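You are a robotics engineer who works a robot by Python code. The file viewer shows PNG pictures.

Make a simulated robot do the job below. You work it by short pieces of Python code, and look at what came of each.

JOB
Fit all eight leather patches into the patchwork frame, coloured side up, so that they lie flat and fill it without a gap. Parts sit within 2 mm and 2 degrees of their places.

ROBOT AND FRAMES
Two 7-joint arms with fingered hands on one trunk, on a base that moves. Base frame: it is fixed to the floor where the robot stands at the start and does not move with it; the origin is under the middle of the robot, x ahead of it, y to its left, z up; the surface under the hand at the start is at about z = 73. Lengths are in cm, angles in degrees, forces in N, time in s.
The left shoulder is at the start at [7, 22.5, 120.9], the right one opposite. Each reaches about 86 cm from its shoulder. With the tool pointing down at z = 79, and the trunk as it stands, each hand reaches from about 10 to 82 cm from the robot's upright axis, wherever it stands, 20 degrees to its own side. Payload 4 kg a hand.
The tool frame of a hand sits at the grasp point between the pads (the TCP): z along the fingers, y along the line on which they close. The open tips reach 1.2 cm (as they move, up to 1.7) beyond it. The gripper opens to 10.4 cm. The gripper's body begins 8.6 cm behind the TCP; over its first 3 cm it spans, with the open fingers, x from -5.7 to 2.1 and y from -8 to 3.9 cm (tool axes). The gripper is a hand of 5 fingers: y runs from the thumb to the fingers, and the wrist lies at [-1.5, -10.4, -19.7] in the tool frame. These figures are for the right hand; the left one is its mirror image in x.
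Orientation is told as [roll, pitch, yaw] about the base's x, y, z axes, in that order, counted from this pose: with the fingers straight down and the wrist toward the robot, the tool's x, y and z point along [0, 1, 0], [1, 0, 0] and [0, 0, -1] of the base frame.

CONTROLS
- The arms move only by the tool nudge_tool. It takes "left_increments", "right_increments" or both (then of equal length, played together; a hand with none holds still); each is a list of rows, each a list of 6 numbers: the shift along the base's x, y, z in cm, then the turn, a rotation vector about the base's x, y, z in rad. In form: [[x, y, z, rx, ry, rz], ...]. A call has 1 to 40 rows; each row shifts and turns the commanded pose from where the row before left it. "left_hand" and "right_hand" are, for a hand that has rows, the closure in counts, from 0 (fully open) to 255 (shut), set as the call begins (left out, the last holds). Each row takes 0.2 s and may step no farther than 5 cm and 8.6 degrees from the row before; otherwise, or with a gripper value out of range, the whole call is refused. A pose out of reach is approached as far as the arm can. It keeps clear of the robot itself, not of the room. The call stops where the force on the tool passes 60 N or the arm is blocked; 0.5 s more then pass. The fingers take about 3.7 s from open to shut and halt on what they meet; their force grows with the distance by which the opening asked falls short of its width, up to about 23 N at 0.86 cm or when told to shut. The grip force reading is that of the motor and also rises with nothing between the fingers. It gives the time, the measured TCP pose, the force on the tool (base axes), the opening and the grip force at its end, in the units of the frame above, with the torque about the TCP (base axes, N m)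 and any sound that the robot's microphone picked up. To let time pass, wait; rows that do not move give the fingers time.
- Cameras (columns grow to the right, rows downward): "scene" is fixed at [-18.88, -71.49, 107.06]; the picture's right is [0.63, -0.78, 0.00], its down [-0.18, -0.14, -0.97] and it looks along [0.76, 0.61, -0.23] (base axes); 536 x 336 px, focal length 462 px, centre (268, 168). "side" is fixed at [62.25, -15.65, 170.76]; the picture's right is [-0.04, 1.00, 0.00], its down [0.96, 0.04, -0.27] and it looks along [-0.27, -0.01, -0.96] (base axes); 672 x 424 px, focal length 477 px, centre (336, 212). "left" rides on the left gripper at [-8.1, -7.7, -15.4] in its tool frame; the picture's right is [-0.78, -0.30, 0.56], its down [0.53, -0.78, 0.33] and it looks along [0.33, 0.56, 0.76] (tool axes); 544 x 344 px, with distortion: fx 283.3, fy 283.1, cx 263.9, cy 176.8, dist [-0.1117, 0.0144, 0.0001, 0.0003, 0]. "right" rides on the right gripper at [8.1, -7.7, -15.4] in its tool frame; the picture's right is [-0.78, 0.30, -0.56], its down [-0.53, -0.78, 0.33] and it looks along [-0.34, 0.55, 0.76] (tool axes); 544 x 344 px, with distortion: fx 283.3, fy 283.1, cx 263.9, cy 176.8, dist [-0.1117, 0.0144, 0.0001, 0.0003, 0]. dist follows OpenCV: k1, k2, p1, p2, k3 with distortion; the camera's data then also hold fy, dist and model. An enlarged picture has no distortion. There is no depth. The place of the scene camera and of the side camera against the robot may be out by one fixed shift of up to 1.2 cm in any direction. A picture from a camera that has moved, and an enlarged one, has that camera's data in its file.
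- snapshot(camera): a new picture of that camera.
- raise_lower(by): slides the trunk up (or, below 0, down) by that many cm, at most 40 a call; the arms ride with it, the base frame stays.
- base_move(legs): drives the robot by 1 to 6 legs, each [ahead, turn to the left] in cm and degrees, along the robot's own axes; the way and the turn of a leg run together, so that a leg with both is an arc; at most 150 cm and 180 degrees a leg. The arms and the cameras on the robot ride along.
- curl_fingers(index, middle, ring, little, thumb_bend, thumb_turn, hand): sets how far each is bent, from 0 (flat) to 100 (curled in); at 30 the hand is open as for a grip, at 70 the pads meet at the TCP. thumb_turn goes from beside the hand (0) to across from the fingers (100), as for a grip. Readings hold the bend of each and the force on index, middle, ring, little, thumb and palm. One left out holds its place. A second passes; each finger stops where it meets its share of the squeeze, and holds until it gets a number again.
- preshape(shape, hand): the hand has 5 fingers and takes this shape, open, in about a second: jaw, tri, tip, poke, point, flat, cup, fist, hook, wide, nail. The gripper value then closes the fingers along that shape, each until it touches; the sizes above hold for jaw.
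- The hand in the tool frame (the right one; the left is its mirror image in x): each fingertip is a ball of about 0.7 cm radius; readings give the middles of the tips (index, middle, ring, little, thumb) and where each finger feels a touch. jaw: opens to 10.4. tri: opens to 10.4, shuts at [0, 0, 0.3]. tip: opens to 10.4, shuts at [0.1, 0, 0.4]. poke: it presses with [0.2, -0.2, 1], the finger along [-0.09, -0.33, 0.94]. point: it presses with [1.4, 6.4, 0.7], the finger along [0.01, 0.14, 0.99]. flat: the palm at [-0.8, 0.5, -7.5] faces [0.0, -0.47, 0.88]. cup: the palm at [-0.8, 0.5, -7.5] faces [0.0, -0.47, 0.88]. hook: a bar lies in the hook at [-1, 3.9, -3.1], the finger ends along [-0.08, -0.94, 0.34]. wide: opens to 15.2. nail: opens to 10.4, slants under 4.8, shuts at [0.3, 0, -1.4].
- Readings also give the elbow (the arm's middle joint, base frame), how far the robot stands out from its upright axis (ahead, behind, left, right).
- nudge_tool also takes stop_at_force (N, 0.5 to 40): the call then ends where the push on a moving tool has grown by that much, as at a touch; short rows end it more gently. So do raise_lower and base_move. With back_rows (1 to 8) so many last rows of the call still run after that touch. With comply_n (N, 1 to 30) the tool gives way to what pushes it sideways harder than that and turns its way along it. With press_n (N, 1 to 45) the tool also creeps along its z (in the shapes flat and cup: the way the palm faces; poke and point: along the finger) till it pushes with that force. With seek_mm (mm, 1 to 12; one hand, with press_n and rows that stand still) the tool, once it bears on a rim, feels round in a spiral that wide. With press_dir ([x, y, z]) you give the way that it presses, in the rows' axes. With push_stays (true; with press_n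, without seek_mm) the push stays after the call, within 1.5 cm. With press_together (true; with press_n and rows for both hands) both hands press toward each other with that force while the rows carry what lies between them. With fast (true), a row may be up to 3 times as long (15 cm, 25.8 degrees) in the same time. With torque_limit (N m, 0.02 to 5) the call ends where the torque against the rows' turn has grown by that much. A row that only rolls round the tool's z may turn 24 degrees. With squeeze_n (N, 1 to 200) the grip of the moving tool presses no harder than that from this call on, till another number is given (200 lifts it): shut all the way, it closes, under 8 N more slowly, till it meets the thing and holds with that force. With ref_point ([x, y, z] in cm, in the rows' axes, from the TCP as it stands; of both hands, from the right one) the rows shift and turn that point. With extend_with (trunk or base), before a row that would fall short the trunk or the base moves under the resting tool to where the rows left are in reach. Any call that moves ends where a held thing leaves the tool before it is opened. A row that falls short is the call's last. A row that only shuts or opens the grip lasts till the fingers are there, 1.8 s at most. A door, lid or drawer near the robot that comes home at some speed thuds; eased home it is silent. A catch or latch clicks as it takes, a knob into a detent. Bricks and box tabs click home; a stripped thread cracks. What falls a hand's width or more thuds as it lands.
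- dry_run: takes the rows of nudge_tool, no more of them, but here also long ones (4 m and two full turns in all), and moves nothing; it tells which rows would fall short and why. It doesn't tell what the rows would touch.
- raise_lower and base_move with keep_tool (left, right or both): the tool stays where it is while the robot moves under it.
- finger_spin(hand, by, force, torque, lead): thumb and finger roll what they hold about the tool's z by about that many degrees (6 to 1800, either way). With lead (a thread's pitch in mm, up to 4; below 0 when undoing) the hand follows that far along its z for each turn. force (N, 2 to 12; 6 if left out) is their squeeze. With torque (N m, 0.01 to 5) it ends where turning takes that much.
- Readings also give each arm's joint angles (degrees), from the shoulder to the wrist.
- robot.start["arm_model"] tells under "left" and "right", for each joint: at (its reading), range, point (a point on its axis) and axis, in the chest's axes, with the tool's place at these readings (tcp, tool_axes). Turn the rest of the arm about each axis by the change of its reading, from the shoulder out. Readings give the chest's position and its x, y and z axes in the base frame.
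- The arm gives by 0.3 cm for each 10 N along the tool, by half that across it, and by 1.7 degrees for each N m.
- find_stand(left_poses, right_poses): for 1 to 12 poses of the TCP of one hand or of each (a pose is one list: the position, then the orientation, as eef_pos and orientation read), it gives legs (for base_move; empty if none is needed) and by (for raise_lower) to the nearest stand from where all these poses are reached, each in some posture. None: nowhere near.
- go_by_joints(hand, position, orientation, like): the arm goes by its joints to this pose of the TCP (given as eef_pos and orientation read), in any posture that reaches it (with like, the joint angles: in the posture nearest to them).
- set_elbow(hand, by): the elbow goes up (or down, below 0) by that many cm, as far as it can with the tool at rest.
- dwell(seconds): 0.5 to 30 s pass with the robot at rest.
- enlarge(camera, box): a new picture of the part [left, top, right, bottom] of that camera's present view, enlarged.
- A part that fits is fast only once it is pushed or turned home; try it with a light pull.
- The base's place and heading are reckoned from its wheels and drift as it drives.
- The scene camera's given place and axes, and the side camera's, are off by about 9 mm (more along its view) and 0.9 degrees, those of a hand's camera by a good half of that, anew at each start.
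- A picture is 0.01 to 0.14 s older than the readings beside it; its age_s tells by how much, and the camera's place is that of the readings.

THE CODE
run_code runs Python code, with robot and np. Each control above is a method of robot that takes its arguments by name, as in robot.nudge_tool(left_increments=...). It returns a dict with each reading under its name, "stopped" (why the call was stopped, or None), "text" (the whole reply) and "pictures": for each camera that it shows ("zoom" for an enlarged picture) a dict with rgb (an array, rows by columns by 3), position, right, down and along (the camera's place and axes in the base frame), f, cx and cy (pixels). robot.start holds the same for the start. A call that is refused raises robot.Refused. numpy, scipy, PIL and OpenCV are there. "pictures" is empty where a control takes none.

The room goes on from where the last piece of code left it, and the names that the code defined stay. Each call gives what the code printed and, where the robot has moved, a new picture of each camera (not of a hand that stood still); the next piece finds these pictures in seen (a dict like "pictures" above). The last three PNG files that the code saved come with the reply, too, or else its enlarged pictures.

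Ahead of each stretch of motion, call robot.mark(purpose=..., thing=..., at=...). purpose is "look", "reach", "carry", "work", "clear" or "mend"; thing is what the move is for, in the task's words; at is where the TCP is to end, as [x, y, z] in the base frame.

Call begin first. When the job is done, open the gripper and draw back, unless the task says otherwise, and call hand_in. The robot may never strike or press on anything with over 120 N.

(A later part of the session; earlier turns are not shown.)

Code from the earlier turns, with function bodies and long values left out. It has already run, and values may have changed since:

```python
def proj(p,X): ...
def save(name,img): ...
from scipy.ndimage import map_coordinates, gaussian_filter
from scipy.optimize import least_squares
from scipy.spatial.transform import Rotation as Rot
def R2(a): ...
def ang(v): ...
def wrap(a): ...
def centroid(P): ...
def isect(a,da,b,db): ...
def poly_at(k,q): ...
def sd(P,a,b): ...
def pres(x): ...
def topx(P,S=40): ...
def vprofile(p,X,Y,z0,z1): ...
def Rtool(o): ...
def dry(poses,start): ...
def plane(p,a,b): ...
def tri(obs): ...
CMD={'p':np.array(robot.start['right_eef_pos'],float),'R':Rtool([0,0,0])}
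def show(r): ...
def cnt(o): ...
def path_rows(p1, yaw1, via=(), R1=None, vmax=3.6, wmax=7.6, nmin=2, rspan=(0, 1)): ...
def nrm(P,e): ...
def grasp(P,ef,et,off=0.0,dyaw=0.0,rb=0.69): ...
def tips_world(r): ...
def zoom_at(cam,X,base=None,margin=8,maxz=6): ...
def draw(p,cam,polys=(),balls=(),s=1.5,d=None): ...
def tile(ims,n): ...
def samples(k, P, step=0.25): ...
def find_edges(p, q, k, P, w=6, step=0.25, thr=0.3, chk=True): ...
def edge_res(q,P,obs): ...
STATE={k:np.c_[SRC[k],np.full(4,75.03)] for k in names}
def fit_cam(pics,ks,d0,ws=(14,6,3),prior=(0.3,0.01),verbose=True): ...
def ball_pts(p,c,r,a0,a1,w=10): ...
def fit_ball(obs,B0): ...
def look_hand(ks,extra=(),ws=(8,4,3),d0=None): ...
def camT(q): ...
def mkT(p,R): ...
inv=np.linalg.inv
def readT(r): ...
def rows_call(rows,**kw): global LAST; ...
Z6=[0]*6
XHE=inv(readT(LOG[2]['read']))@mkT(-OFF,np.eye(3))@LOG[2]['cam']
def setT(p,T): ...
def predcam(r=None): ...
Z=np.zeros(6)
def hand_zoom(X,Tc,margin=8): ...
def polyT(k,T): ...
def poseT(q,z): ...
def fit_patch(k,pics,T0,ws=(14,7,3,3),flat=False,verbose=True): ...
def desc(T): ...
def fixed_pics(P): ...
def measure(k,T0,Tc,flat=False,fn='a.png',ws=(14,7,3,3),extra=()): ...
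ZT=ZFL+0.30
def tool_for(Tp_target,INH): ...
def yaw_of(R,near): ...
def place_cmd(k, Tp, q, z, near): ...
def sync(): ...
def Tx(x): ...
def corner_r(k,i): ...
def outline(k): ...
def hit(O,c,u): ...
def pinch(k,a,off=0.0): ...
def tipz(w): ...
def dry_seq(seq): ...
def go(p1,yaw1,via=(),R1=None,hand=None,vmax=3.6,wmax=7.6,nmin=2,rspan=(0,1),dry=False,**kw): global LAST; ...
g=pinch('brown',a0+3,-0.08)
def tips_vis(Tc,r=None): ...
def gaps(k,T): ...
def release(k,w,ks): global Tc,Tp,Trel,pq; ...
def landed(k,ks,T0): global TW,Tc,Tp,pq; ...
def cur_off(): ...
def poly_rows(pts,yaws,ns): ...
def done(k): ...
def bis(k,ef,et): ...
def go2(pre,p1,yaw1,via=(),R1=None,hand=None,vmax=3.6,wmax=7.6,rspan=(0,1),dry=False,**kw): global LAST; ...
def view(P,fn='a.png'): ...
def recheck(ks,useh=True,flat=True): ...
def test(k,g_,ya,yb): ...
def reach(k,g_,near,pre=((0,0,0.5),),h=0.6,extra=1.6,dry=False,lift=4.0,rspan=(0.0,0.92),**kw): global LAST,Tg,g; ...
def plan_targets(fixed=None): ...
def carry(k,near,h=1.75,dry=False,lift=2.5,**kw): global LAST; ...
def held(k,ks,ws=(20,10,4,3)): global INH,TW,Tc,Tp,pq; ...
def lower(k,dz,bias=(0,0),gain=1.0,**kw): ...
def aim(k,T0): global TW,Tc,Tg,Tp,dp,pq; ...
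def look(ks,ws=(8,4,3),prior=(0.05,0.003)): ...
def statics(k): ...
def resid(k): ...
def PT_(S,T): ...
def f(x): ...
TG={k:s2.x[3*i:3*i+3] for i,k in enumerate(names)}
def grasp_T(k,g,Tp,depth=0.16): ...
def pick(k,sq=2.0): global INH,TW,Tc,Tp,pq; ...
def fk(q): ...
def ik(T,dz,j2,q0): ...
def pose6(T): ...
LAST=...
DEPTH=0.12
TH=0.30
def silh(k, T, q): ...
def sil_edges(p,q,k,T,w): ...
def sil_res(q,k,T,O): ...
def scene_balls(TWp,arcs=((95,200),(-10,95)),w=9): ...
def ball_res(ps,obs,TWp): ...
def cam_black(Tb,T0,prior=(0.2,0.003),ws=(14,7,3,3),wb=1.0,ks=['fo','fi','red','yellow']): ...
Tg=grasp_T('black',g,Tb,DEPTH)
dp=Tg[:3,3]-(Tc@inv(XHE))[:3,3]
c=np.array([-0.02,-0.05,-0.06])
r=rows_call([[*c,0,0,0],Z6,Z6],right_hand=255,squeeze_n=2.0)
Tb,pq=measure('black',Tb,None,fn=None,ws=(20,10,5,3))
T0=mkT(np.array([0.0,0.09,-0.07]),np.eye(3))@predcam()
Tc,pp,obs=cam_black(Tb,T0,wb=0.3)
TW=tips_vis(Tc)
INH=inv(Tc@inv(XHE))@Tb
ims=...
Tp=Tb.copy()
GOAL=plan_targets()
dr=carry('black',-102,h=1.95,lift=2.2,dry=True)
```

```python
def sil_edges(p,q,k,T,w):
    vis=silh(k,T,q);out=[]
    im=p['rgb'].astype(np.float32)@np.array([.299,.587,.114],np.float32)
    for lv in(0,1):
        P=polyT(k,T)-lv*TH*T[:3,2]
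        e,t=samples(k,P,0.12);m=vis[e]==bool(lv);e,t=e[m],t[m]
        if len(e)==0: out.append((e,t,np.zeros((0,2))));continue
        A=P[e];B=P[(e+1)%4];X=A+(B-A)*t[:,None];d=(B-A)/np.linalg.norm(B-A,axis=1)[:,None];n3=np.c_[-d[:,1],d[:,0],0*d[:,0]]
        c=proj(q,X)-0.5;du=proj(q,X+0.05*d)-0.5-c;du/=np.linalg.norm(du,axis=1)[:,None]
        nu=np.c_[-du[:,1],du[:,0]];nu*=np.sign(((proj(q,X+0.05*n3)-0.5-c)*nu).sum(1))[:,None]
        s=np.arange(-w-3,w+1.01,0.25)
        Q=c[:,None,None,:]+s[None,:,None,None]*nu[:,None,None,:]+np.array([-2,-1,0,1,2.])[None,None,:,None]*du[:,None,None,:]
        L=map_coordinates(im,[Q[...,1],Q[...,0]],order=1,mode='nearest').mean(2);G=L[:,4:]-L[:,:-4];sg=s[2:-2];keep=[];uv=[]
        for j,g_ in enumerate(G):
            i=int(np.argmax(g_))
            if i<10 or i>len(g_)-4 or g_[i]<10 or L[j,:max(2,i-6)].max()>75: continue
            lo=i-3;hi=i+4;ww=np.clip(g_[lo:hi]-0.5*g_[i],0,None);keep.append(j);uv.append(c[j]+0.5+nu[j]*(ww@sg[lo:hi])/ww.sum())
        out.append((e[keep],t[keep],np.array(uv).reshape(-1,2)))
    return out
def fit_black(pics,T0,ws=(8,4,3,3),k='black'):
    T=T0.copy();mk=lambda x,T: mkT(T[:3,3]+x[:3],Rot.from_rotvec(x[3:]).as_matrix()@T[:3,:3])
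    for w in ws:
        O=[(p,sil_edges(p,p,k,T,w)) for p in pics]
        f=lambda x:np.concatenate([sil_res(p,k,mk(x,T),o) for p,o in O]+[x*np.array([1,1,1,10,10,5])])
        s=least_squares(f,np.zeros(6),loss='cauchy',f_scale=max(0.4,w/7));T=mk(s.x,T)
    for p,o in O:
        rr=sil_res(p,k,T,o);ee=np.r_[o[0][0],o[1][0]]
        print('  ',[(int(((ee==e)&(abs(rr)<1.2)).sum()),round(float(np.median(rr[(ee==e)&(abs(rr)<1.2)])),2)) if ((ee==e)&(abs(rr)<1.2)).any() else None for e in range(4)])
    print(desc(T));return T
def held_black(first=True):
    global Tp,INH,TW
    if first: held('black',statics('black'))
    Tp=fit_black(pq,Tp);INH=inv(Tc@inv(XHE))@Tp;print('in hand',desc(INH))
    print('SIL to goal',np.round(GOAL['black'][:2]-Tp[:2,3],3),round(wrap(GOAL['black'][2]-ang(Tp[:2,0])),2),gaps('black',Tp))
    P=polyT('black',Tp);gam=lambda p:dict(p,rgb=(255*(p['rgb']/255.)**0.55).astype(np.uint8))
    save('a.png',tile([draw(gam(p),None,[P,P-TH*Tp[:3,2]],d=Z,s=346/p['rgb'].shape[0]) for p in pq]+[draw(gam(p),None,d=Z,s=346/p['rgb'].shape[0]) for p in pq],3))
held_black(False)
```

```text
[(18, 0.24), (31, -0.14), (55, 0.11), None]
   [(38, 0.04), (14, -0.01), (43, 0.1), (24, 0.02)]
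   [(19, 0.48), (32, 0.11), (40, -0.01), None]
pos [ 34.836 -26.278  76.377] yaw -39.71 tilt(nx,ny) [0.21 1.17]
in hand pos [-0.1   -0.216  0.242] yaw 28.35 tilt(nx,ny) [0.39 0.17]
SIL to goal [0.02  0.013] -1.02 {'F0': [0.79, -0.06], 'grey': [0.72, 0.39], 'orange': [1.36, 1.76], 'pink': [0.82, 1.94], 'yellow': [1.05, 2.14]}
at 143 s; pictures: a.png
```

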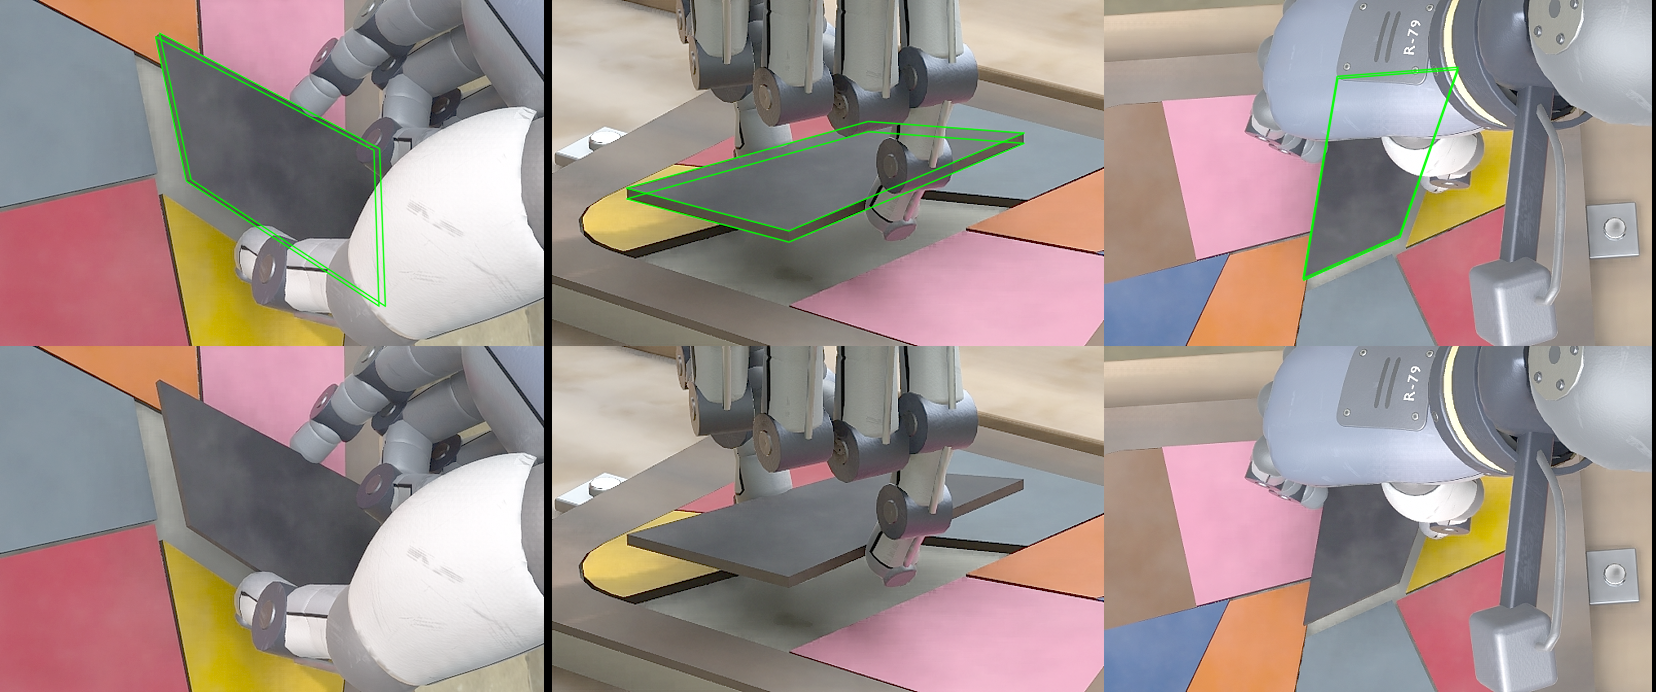

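```python
def lower2(k,dz,bias=(0,0),gain=0.9,tg=0.9,yg=0.95):
    d=(GOAL[k][:2]+np.array(bias)-Tp[:2,3])*gain;dy=wrap(GOAL[k][2]-ang(Tp[:2,0]))*yg
    n=Tp[:3,2];rv=np.cross(n,[0,0,1.])*tg
    R1=Rot.from_euler('z',dy,degrees=True).as_matrix()@Rot.from_rotvec(rv).as_matrix()@CMD['R']
    return go(CMD['p']+[d[0],d[1],dz],CMD['yaw']+dy,R1=R1,vmax=0.8)
lower2('black',-0.45,bias=(0.012,0),gain=0.8)
Tq=INH.copy()
def held_black2():
    global Tc,Tp,pq,TW
    Tc,pics=look(statics('black'),ws=(20,10,4,3),prior=(0.3,0.01))
    Tp=Tc@inv(XHE)@INH;P=polyT('black',Tp);pq=[hand_zoom(P,Tc,14)]+fixed_pics(P)
    held_black(False);TW=tips_vis(Tc)
    print('tips in patch',np.round((TW-Tp[:3,3])@Tp[:3,:3],3).tolist(),'bottoms',np.round(TW[:,2]-[0.7,0.8],2),'vis-cmd',np.round(cur_off(),3))
held_black2()
```

```text
{'t': 144.1, 'stopped': None, 'eef_pos': [34.84, -26.3, 75.9], 'orientation': [0.0, -0.4, -102.2], 'ft_force': [0.7, -0.1, 0.4], 'opening': 3.63, 'grasp_force': 1.5, 'finger forces': [2.4, 0.1, 0.1, 0.1, 2.4, 0.0], 'joint angles': [-5.9, 2.2, -14.0, 102.2, -34.8, -110.5, 108.0]} tips [0.0, 2.45, 0.39] [-0.05, -2.81, 0.41] chest [0.03, 0.05, 127.4]
 rows 3 meas-cmd [-0.02  0.13 -0.1 ] [-0.06  0.04  0.11]
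 cam [ 0.073 -0.05   0.003] [ 0.05 -0.05  0.05] n 2132 inl 0.97 med 0.15
   [(18, 0.22), (31, -0.15), (56, 0.09), None]
   [(37, 0.0), (14, 0.03), (34, 0.13), (25, -0.02)]
   [(19, 0.43), (32, 0.07), (39, -0.02), None]
pos [ 34.842 -26.195  75.895] yaw -40.52 tilt(nx,ny) [0.33 0.12]
in hand pos [-0.101 -0.216  0.242] yaw 28.32 tilt(nx,ny) [0.38 0.24]
SIL to goal [ 0.013 -0.07 ] -0.21 {'F0': [0.75, 0.62], 'grey': [0.41, 0.63], 'orange': [1.75, 1.83], 'pink': [2.13, 2.35], 'yellow': [0.62, 0.63]}
tips in patch [[1.354, -2.299, -0.137], [-1.185, 2.308, -0.179]] bottoms [75.07 74.91] vis-cmd [0.035 0.002 0.134]
at 144 s; pictures: scene, right, side, a.png
```

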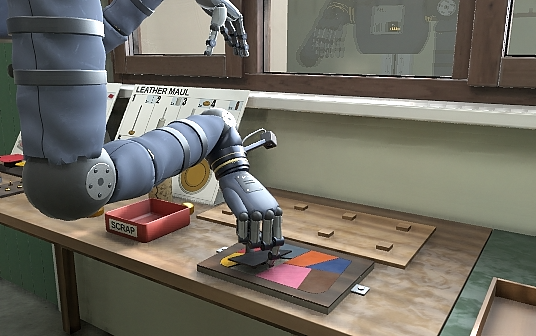

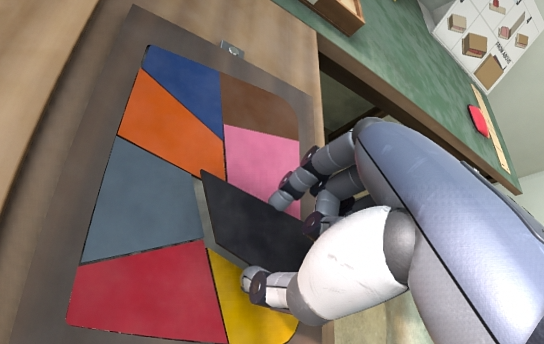

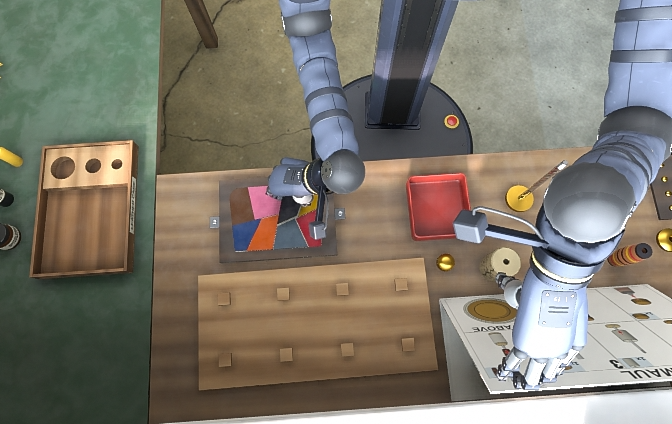

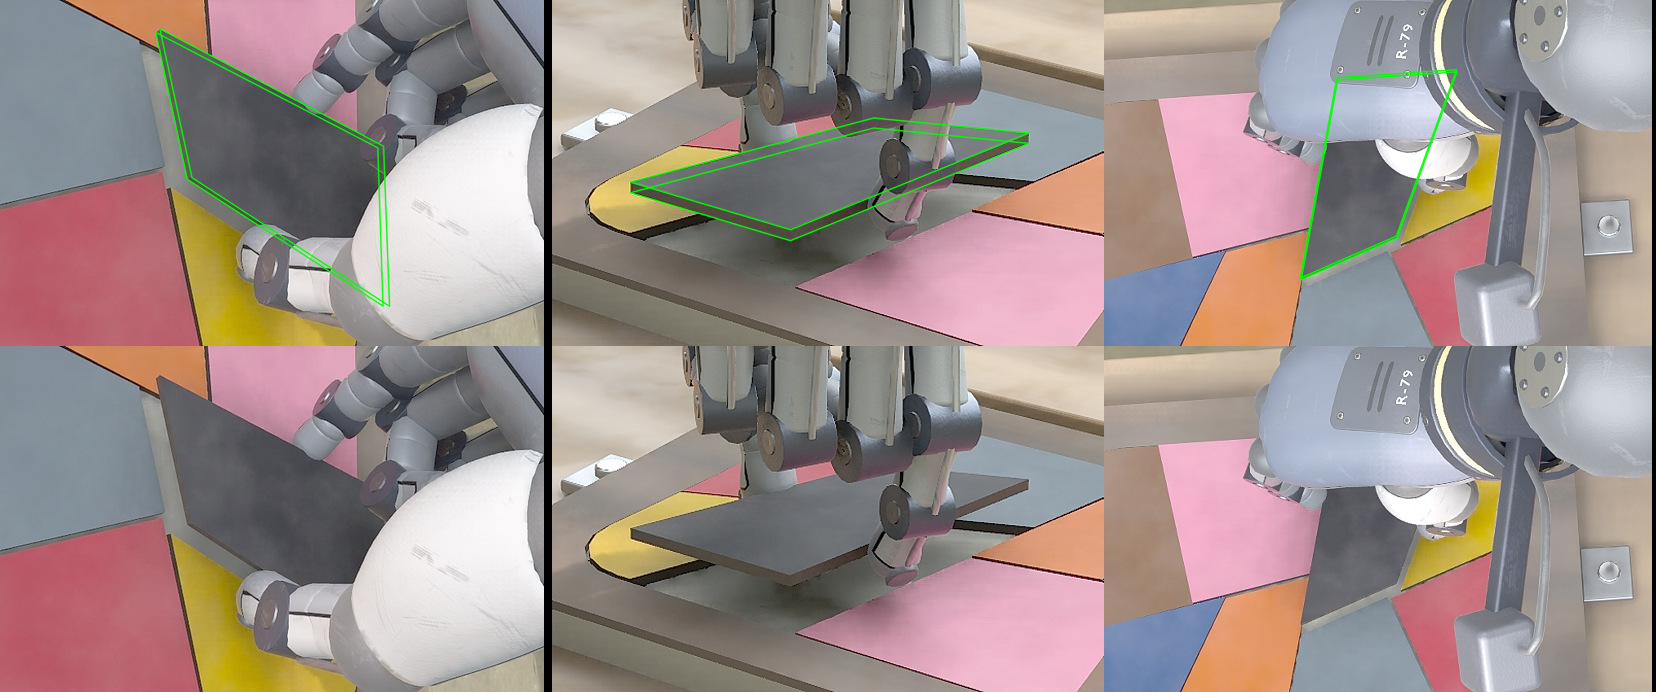

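```python
lower2('black',-0.22,bias=(0.012,0),gain=0.85,tg=0.7)
held_black2()
```

```text
{'t': 144.9, 'stopped': None, 'eef_pos': [35.03, -26.28, 75.76], 'orientation': [0.3, 0.0, -102.2], 'ft_force': [0.4, 0.2, 0.3], 'opening': 3.62, 'grasp_force': 1.6, 'finger forces': [2.2, 0.0, 0.1, 0.0, 2.2, 0.0], 'joint angles': [-6.1, 2.1, -13.9, 102.1, -34.6, -109.8, 108.3]} tips [0.0, 2.45, 0.39] [0.03, -2.74, 0.32] chest [0.04, 0.05, 127.4]
 rows 3 meas-cmd [ 0.15  0.21 -0.02] [ 0.18 -0.11  0.31]
 cam [0.158 0.017 0.106] [ 0.08 -0.03  0.06] n 2117 inl 0.97 med 0.14
   [(18, 0.21), (31, -0.07), (56, 0.16), (1, 0.29)]
   [(36, 0.07), (17, -0.05), (24, 0.13), (21, 0.13)]
   [(18, 0.41), (32, 0.11), (40, 0.0), None]
pos [ 34.897 -26.261  75.718] yaw -41.65 tilt(nx,ny) [-0.5  -1.79]
in hand pos [-0.079 -0.142  0.231] yaw 29.45 tilt(nx,ny) [0.27 1.92]
SIL to goal [-0.041 -0.004] 0.92 {'F0': [0.96, 1.86], 'grey': [0.42, 1.4], 'orange': [0.55, 0.17], 'pink': [2.24, 1.19], 'yellow': [1.66, 0.13]}
tips in patch [[1.346, -2.221, -0.072], [-1.18, 2.312, -0.176]] bottoms [74.86 74.83] vis-cmd [0.061 0.071 0.165]
at 145 s; pictures: scene, side, a.png
```

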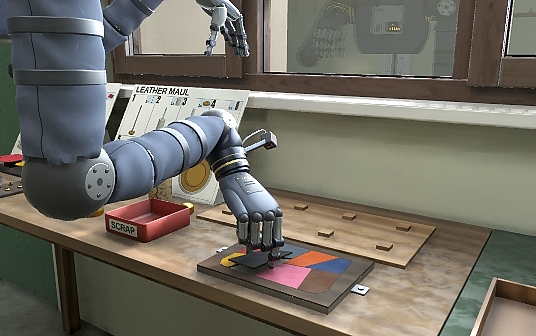

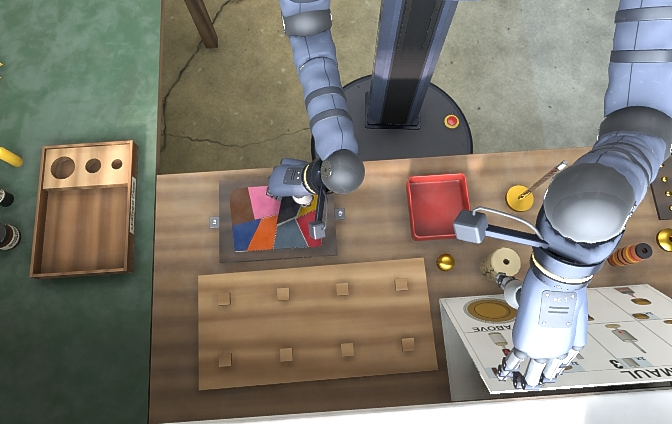

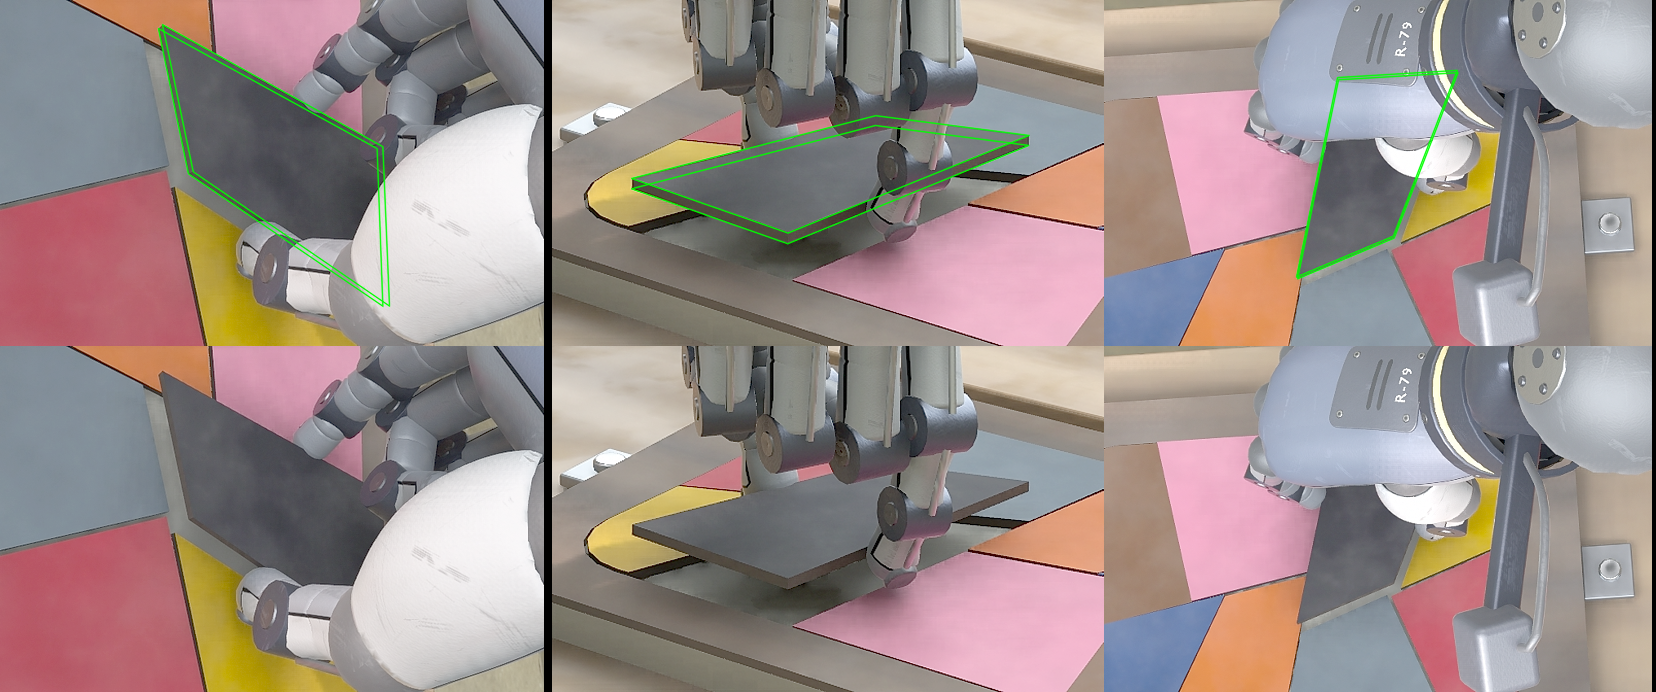

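```python
lower2('black',-0.09,bias=(0.012,0),gain=0.85,tg=0.5,yg=0.9)
held_black2()
```

```text
{'t': 145.9, 'stopped': None, 'eef_pos': [35.05, -26.44, 75.72], 'orientation': [0.2, -1.1, -101.7], 'ft_force': [0.1, -0.9, -0.3], 'opening': 3.62, 'grasp_force': 1.0, 'finger forces': [2.2, 0.0, 0.0, 0.0, 2.2, 0.0], 'joint angles': [-5.9, 2.3, -14.4, 101.5, -35.4, -110.0, 108.1]} tips [0.0, 2.45, 0.39] [0.03, -2.74, 0.32] chest [0.04, 0.05, 127.4]
 rows 3 meas-cmd [0.19 0.05 0.03] [ 0.03 -0.02 -0.03]
 cam [0.124 0.031 0.105] [ 0.03  0.11 -0.02] n 2123 inl 0.97 med 0.15
   [(18, 0.13), (31, -0.2), (56, -0.02), (1, -0.01)]
   [(38, -0.06), (16, 0.09), (20, 0.15), (20, -0.08)]
   [(18, 0.31), (32, 0.07), (40, 0.09), None]
pos [ 34.886 -26.41   75.658] yaw -41.16 tilt(nx,ny) [-0.06 -0.86]
in hand pos [-0.09  -0.133  0.251] yaw 29.45 tilt(nx,ny) [0.24 2.02]
SIL to goal [-0.03   0.145] 0.44 {'F0': [0.81, 1.27], 'grey': [1.09, 1.75], 'orange': [-0.68, -0.86], 'pink': [0.44, -0.06], 'yellow': [2.87, 2.01]}
tips in patch [[1.35, -2.207, -0.047], [-1.176, 2.326, -0.16]] bottoms [74.87 74.74] vis-cmd [ 0.09  -0.062  0.218]
at 146 s; pictures: scene, side, a.png
```

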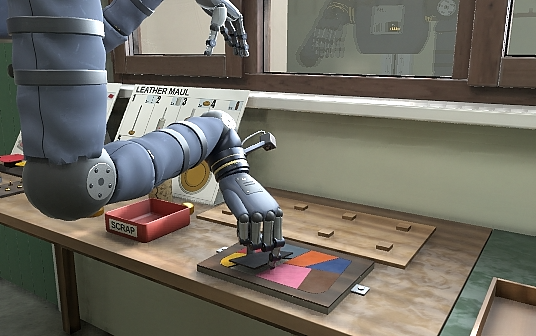

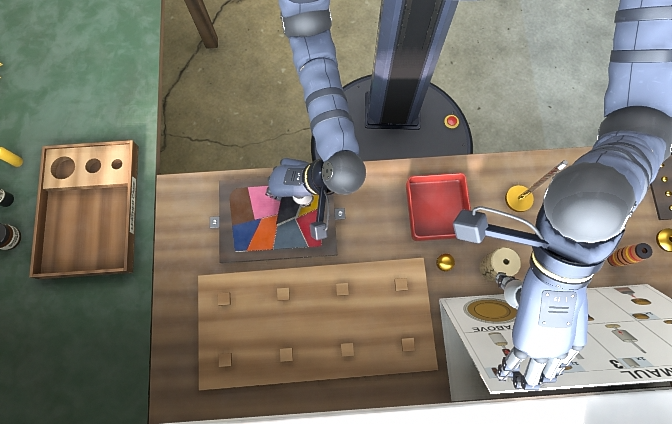

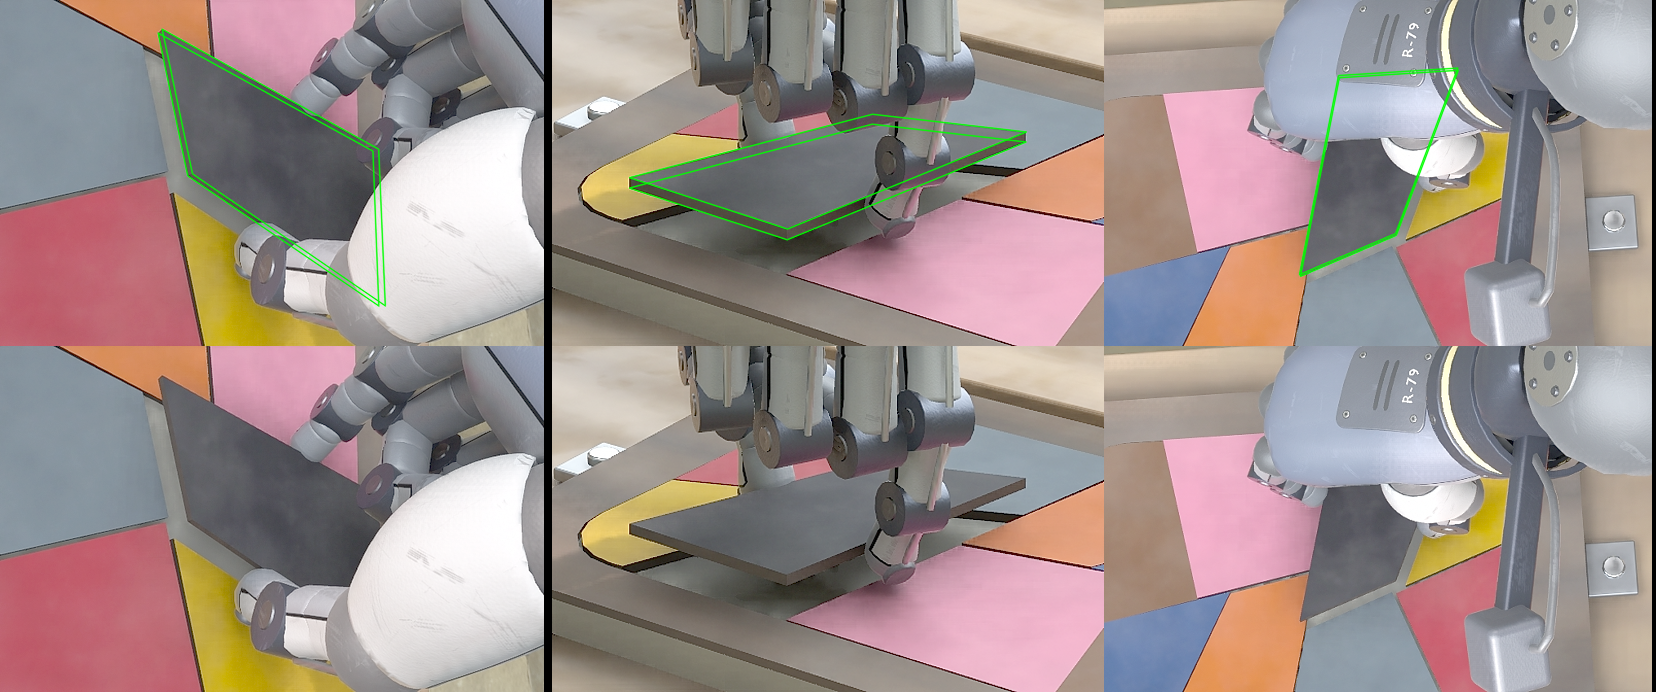

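```python
lower2('black',-0.02,bias=(0.02,0),gain=0.8,tg=0.0,yg=0.7)
held_black2()
```

```text
{'t': 146.8, 'stopped': None, 'eef_pos': [34.92, -26.29, 75.76], 'orientation': [0.1, -1.1, -101.1], 'ft_force': [-0.2, -1.1, 0.6], 'opening': 3.62, 'grasp_force': 1.9, 'finger forces': [2.2, 0.0, 0.0, 0.1, 2.2, 0.0], 'joint angles': [-5.9, 2.3, -14.7, 101.4, -35.4, -109.8, 107.9]} tips [0.0, 2.45, 0.39] [0.03, -2.74, 0.32] chest [0.04, 0.05, 127.4]
 rows 3 meas-cmd [0.07 0.08 0.09] [0.05 0.08 0.27]
 cam [-0.041 -0.013  0.103] [-0.01  0.06  0.08] n 2128 inl 0.97 med 0.15
   [(18, 0.17), (31, -0.1), (55, 0.11), (1, 0.03)]
   [(39, 0.04), (16, -0.06), (20, 0.16), (20, 0.06)]
   [(19, 0.41), (32, 0.09), (40, 0.0), None]
pos [ 34.929 -26.257  75.626] yaw -40.67 tilt(nx,ny) [-0.02 -0.87]
in hand pos [-0.08  -0.141  0.233] yaw 29.47 tilt(nx,ny) [0.25 2.01]
SIL to goal [-0.073 -0.008] -0.06 {'F0': [1.51, 1.52], 'grey': [-0.06, 0.26], 'orange': [1.15, 1.17], 'pink': [1.71, 1.76], 'yellow': [1.05, 0.85]}
tips in patch [[1.348, -2.219, -0.066], [-1.181, 2.313, -0.177]] bottoms [74.82 74.69] vis-cmd [ 0.132 -0.031  0.188]
at 147 s; pictures: scene, side, a.png
```

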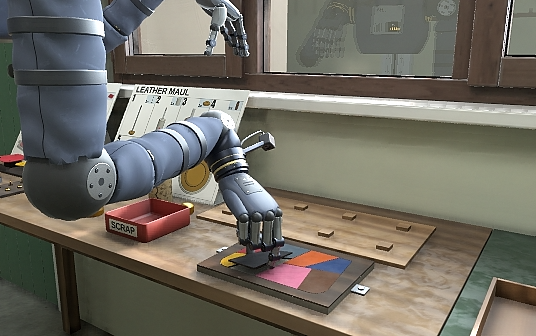

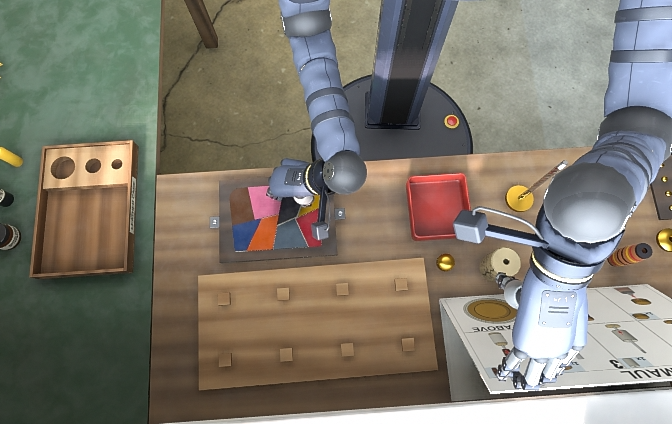

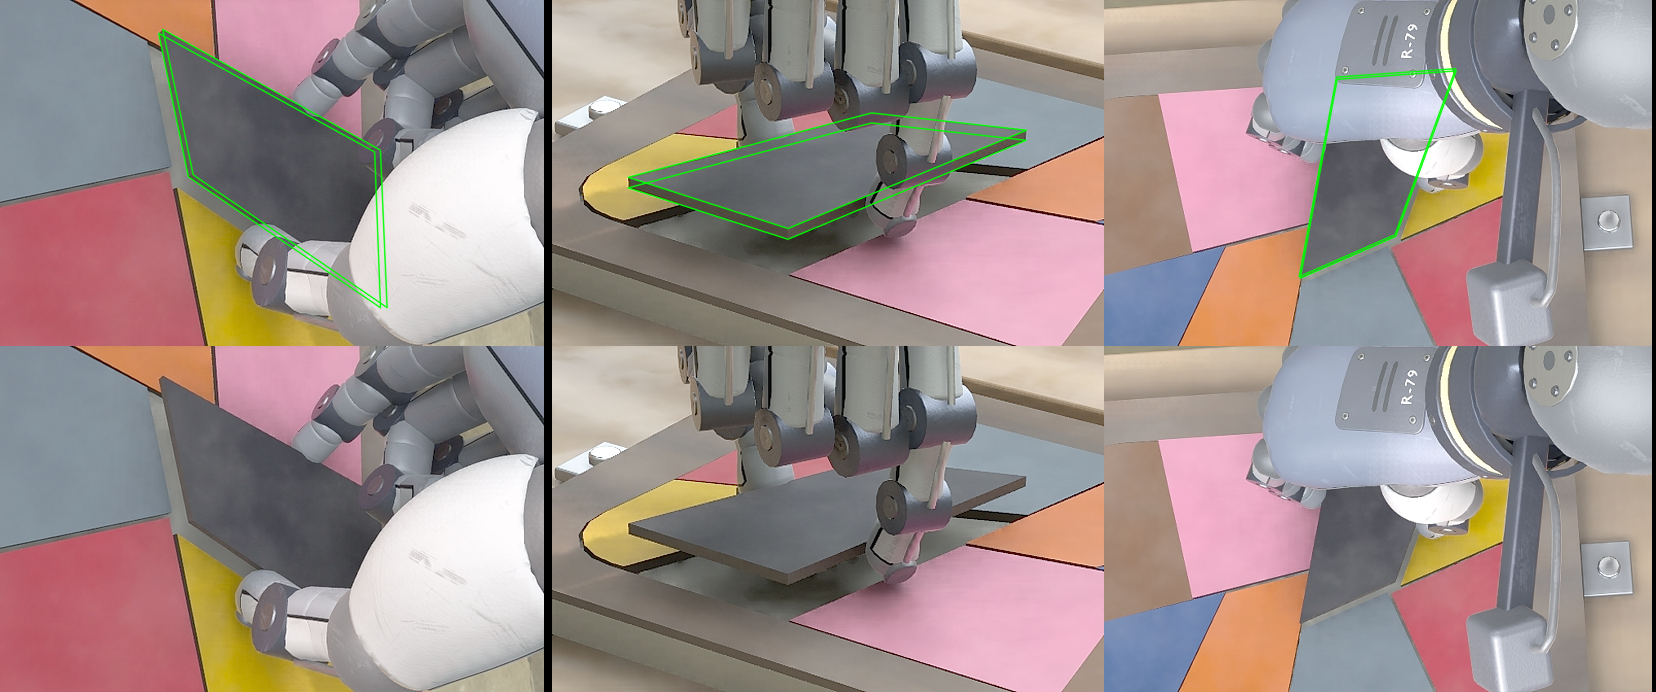

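```python
rows_call([[-0.05,-0.005,0,0,0,0]])
held_black2()
```

```text
{'t': 147.1, 'stopped': None, 'eef_pos': [34.92, -26.3, 75.75], 'orientation': [0.2, -1.1, -101.2], 'ft_force': [-0.3, -0.4, 0.7], 'opening': 3.62, 'grasp_force': 1.2, 'finger forces': [2.1, 0.1, 0.1, 0.0, 2.2, 0.0], 'joint angles': [-5.9, 2.3, -14.7, 101.4, -35.4, -109.8, 107.9]} tips [0.0, 2.45, 0.39] [0.03, -2.74, 0.32] chest [0.04, 0.05, 127.4]
 meas-cmd [0.12 0.08 0.08] [ 0.03 -0.02  0.17]
 cam [-0.069  0.     0.097] [ 0.02  0.1  -0.03] n 2113 inl 0.97 med 0.14
   [(18, 0.16), (31, -0.09), (56, 0.06), (1, 0.04)]
   [(38, 0.02), (16, -0.04), (18, 0.17), (19, 0.07)]
   [(19, 0.37), (32, 0.07), (40, 0.04), None]
pos [ 34.937 -26.262  75.61 ] yaw -40.67 tilt(nx,ny) [-0.04 -0.89]
in hand pos [-0.08  -0.139  0.236] yaw 29.46 tilt(nx,ny) [0.24 2.05]
SIL to goal [-0.082 -0.003] -0.05 {'F0': [1.59, 1.61], 'grey': [-0.11, 0.21], 'orange': [1.11, 1.13], 'pink': [1.67, 1.72], 'yellow': [1.08, 0.87]}
tips in patch [[1.346, -2.217, -0.061], [-1.182, 2.315, -0.176]] bottoms [74.81 74.67] vis-cmd [ 0.19  -0.029  0.175]
at 147 s; pictures: scene, side, a.png
```

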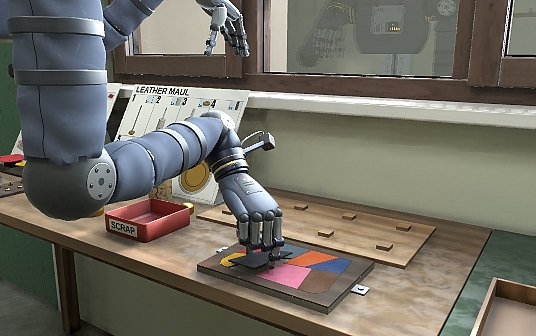

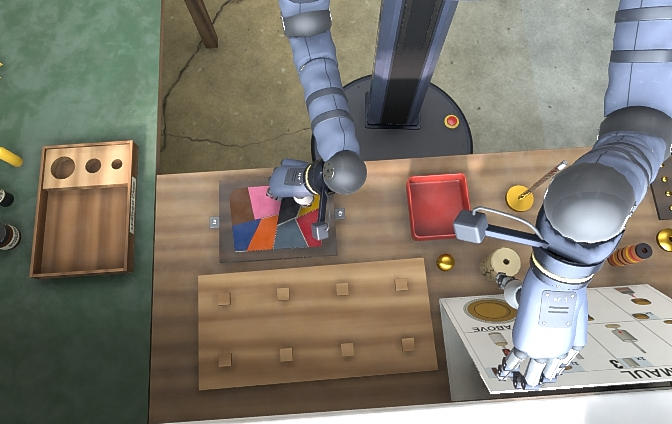

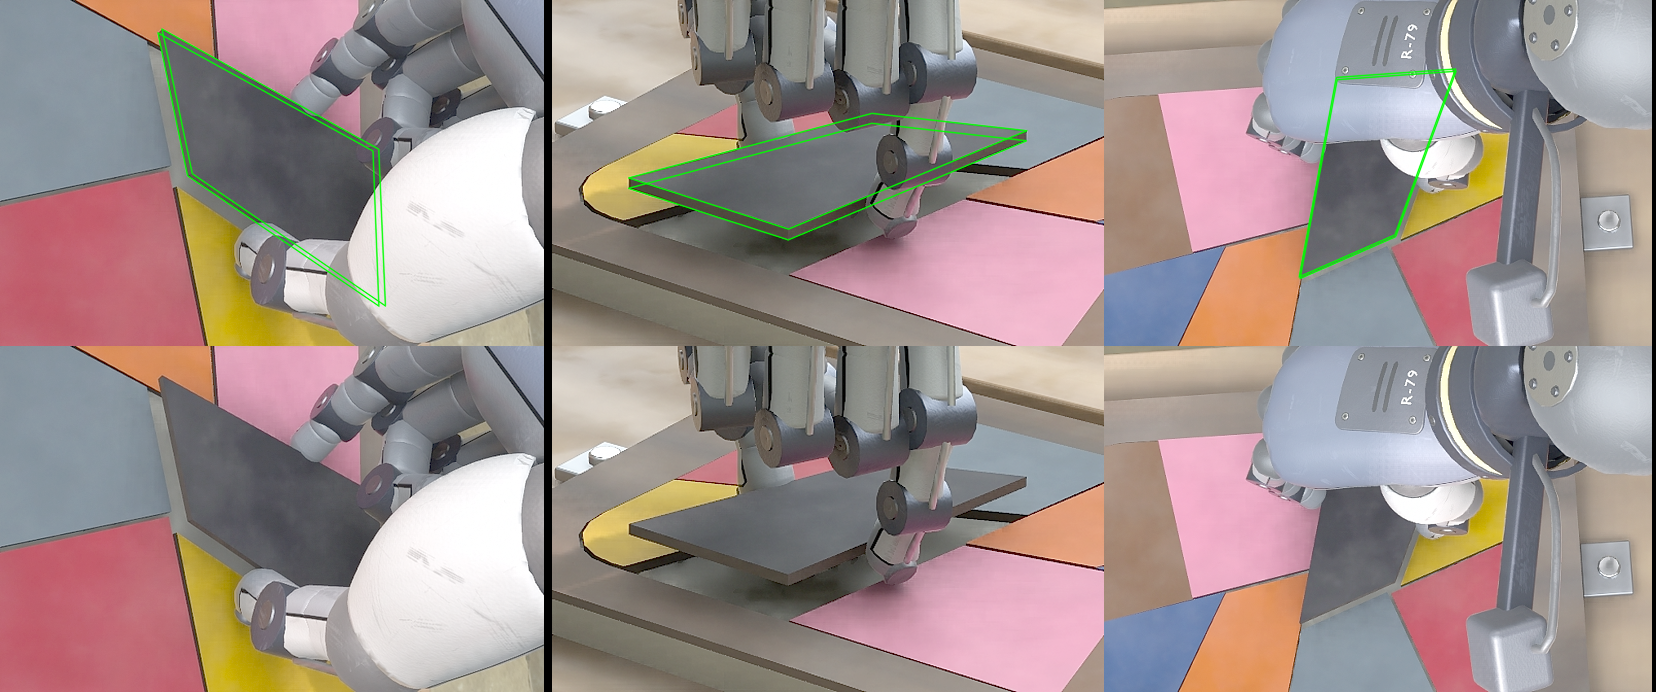

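```python
rows_call([[-0.055,0,0.01,0,0,0]])
held_black2()
```

```text
{'t': 147.6, 'stopped': None, 'eef_pos': [34.93, -26.31, 75.64], 'orientation': [0.2, -1.1, -101.2], 'ft_force': [0.3, -0.5, 0.1], 'opening': 3.62, 'grasp_force': 1.4, 'finger forces': [2.2, 0.0, 0.0, 0.0, 2.1, 0.0], 'joint angles': [-6.1, 2.3, -14.7, 101.6, -35.5, -109.8, 108.0]} tips [0.0, 2.45, 0.39] [0.03, -2.74, 0.32] chest [0.04, 0.05, 127.4]
 meas-cmd [ 0.19  0.07 -0.04] [ 0.03 -0.02  0.17]
 cam [0.093 0.033 0.08 ] [-0.    0.12 -0.03] n 2130 inl 0.97 med 0.14
   [(18, 0.15), (31, -0.08), (55, 0.08), (1, -0.13)]
   [(38, 0.06), (16, -0.05), (17, 0.11), (19, 0.12)]
   [(19, 0.35), (32, 0.08), (40, 0.05), None]
pos [ 34.804 -26.251  75.593] yaw -40.70 tilt(nx,ny) [-0.01 -0.89]
in hand pos [-0.08  -0.139  0.238] yaw 29.47 tilt(nx,ny) [0.25 2.03]
SIL to goal [ 0.052 -0.014] -0.03 {'F0': [0.26, 0.3], 'grey': [1.04, 1.38], 'orange': [1.05, 1.06], 'pink': [1.64, 1.66], 'yellow': [1.36, 1.12]}
tips in patch [[1.346, -2.217, -0.06], [-1.182, 2.315, -0.174]] bottoms [74.79 74.66] vis-cmd [ 0.112 -0.018  0.149]
at 148 s; pictures: scene, side, a.png
```

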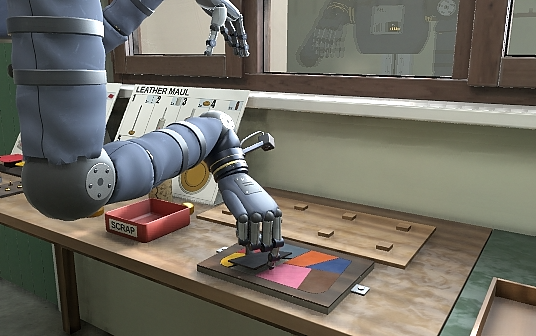

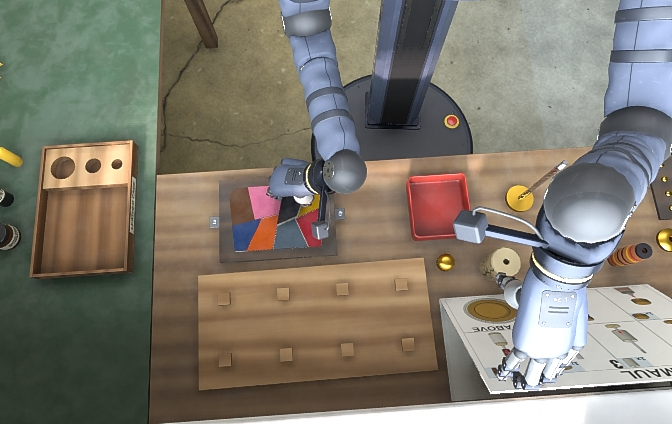

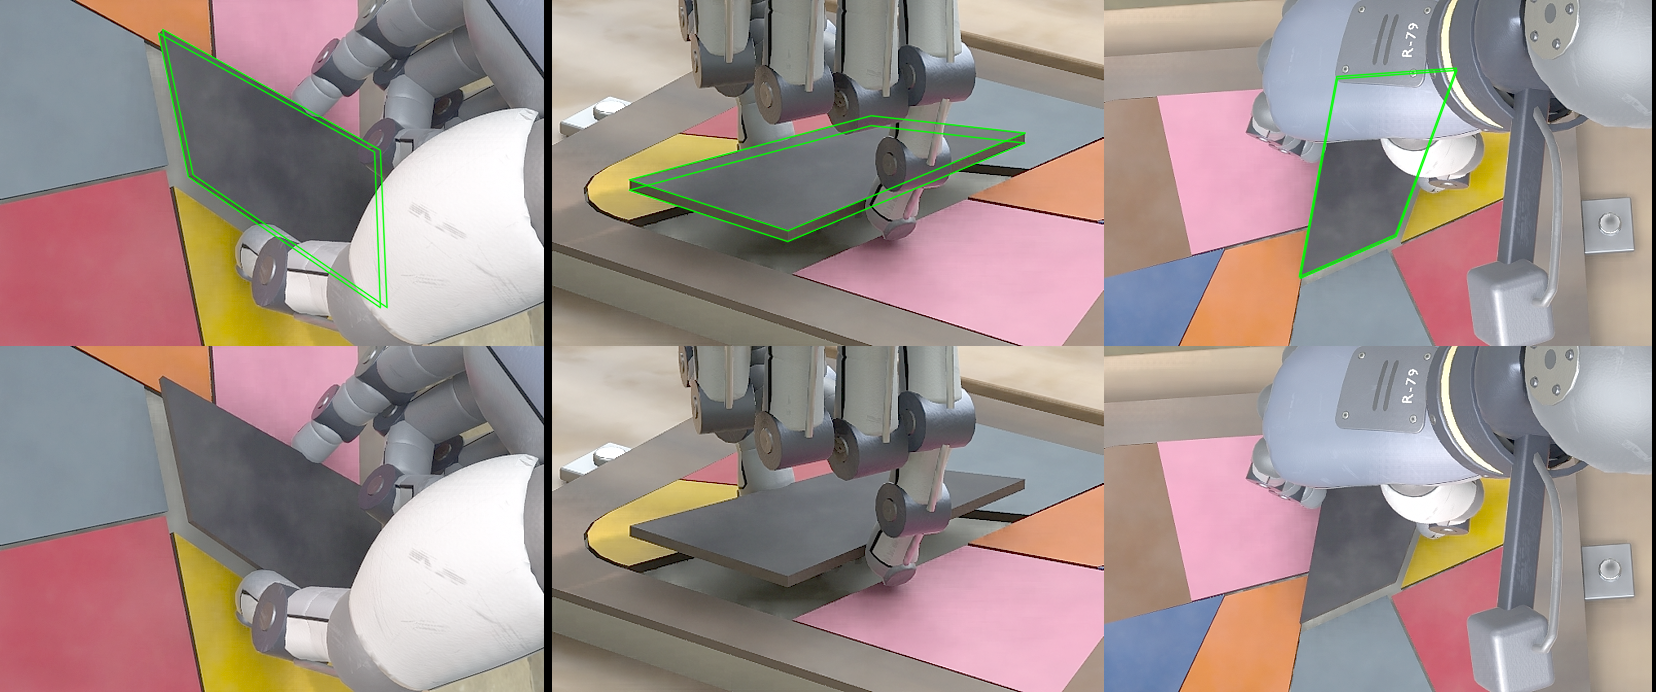

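```python
release('black',g['w']+0.15,statics('black'))
```

```text
{'t': 149.0, 'stopped': None, 'eef_pos': [34.93, -26.32, 75.64], 'orientation': [0.2, -1.1, -101.2], 'ft_force': [-0.6, 0.0, 0.0], 'opening': 5.38, 'grasp_force': 0.1, 'finger forces': [0.0, 0.0, 0.0, 0.1, 0.0, 0.0], 'joint angles': [-6.1, 2.3, -14.7, 101.6, -35.5, -109.8, 108.0]} tips [-0.06, 3.42, 0.38] [-0.12, -3.44, 0.31] chest [0.04, 0.05, 127.4]
 meas-cmd [ 0.19  0.06 -0.04] [ 0.03 -0.02  0.17]
 cam [0.096 0.04  0.067] [ 0.01  0.11 -0.03] n 2237 inl 0.95 med 0.15
  black inliers [[39, 29, 53, 14, 166], [55, 16, 47, 37, 165], [20, 29, 39, 6, 120]] med 0.1
   pos [ 34.875 -26.281  74.436] yaw -40.99 tilt(nx,ny) [-0.05  0.01]
to target [-0.029  0.094] 0.27 corner z [74.43 74.44 74.44 74.43]
gaps mm {'F0': [0.87, 1.17], 'grey': [0.58, 1.12], 'orange': [0.68, 0.58], 'pink': [1.59, 1.3], 'yellow': [1.58, 0.96]}
shift in tool axes [ 0.072 -0.007  1.157] turn -0.29
at 149 s; pictures: scene, right, side, a.png
```

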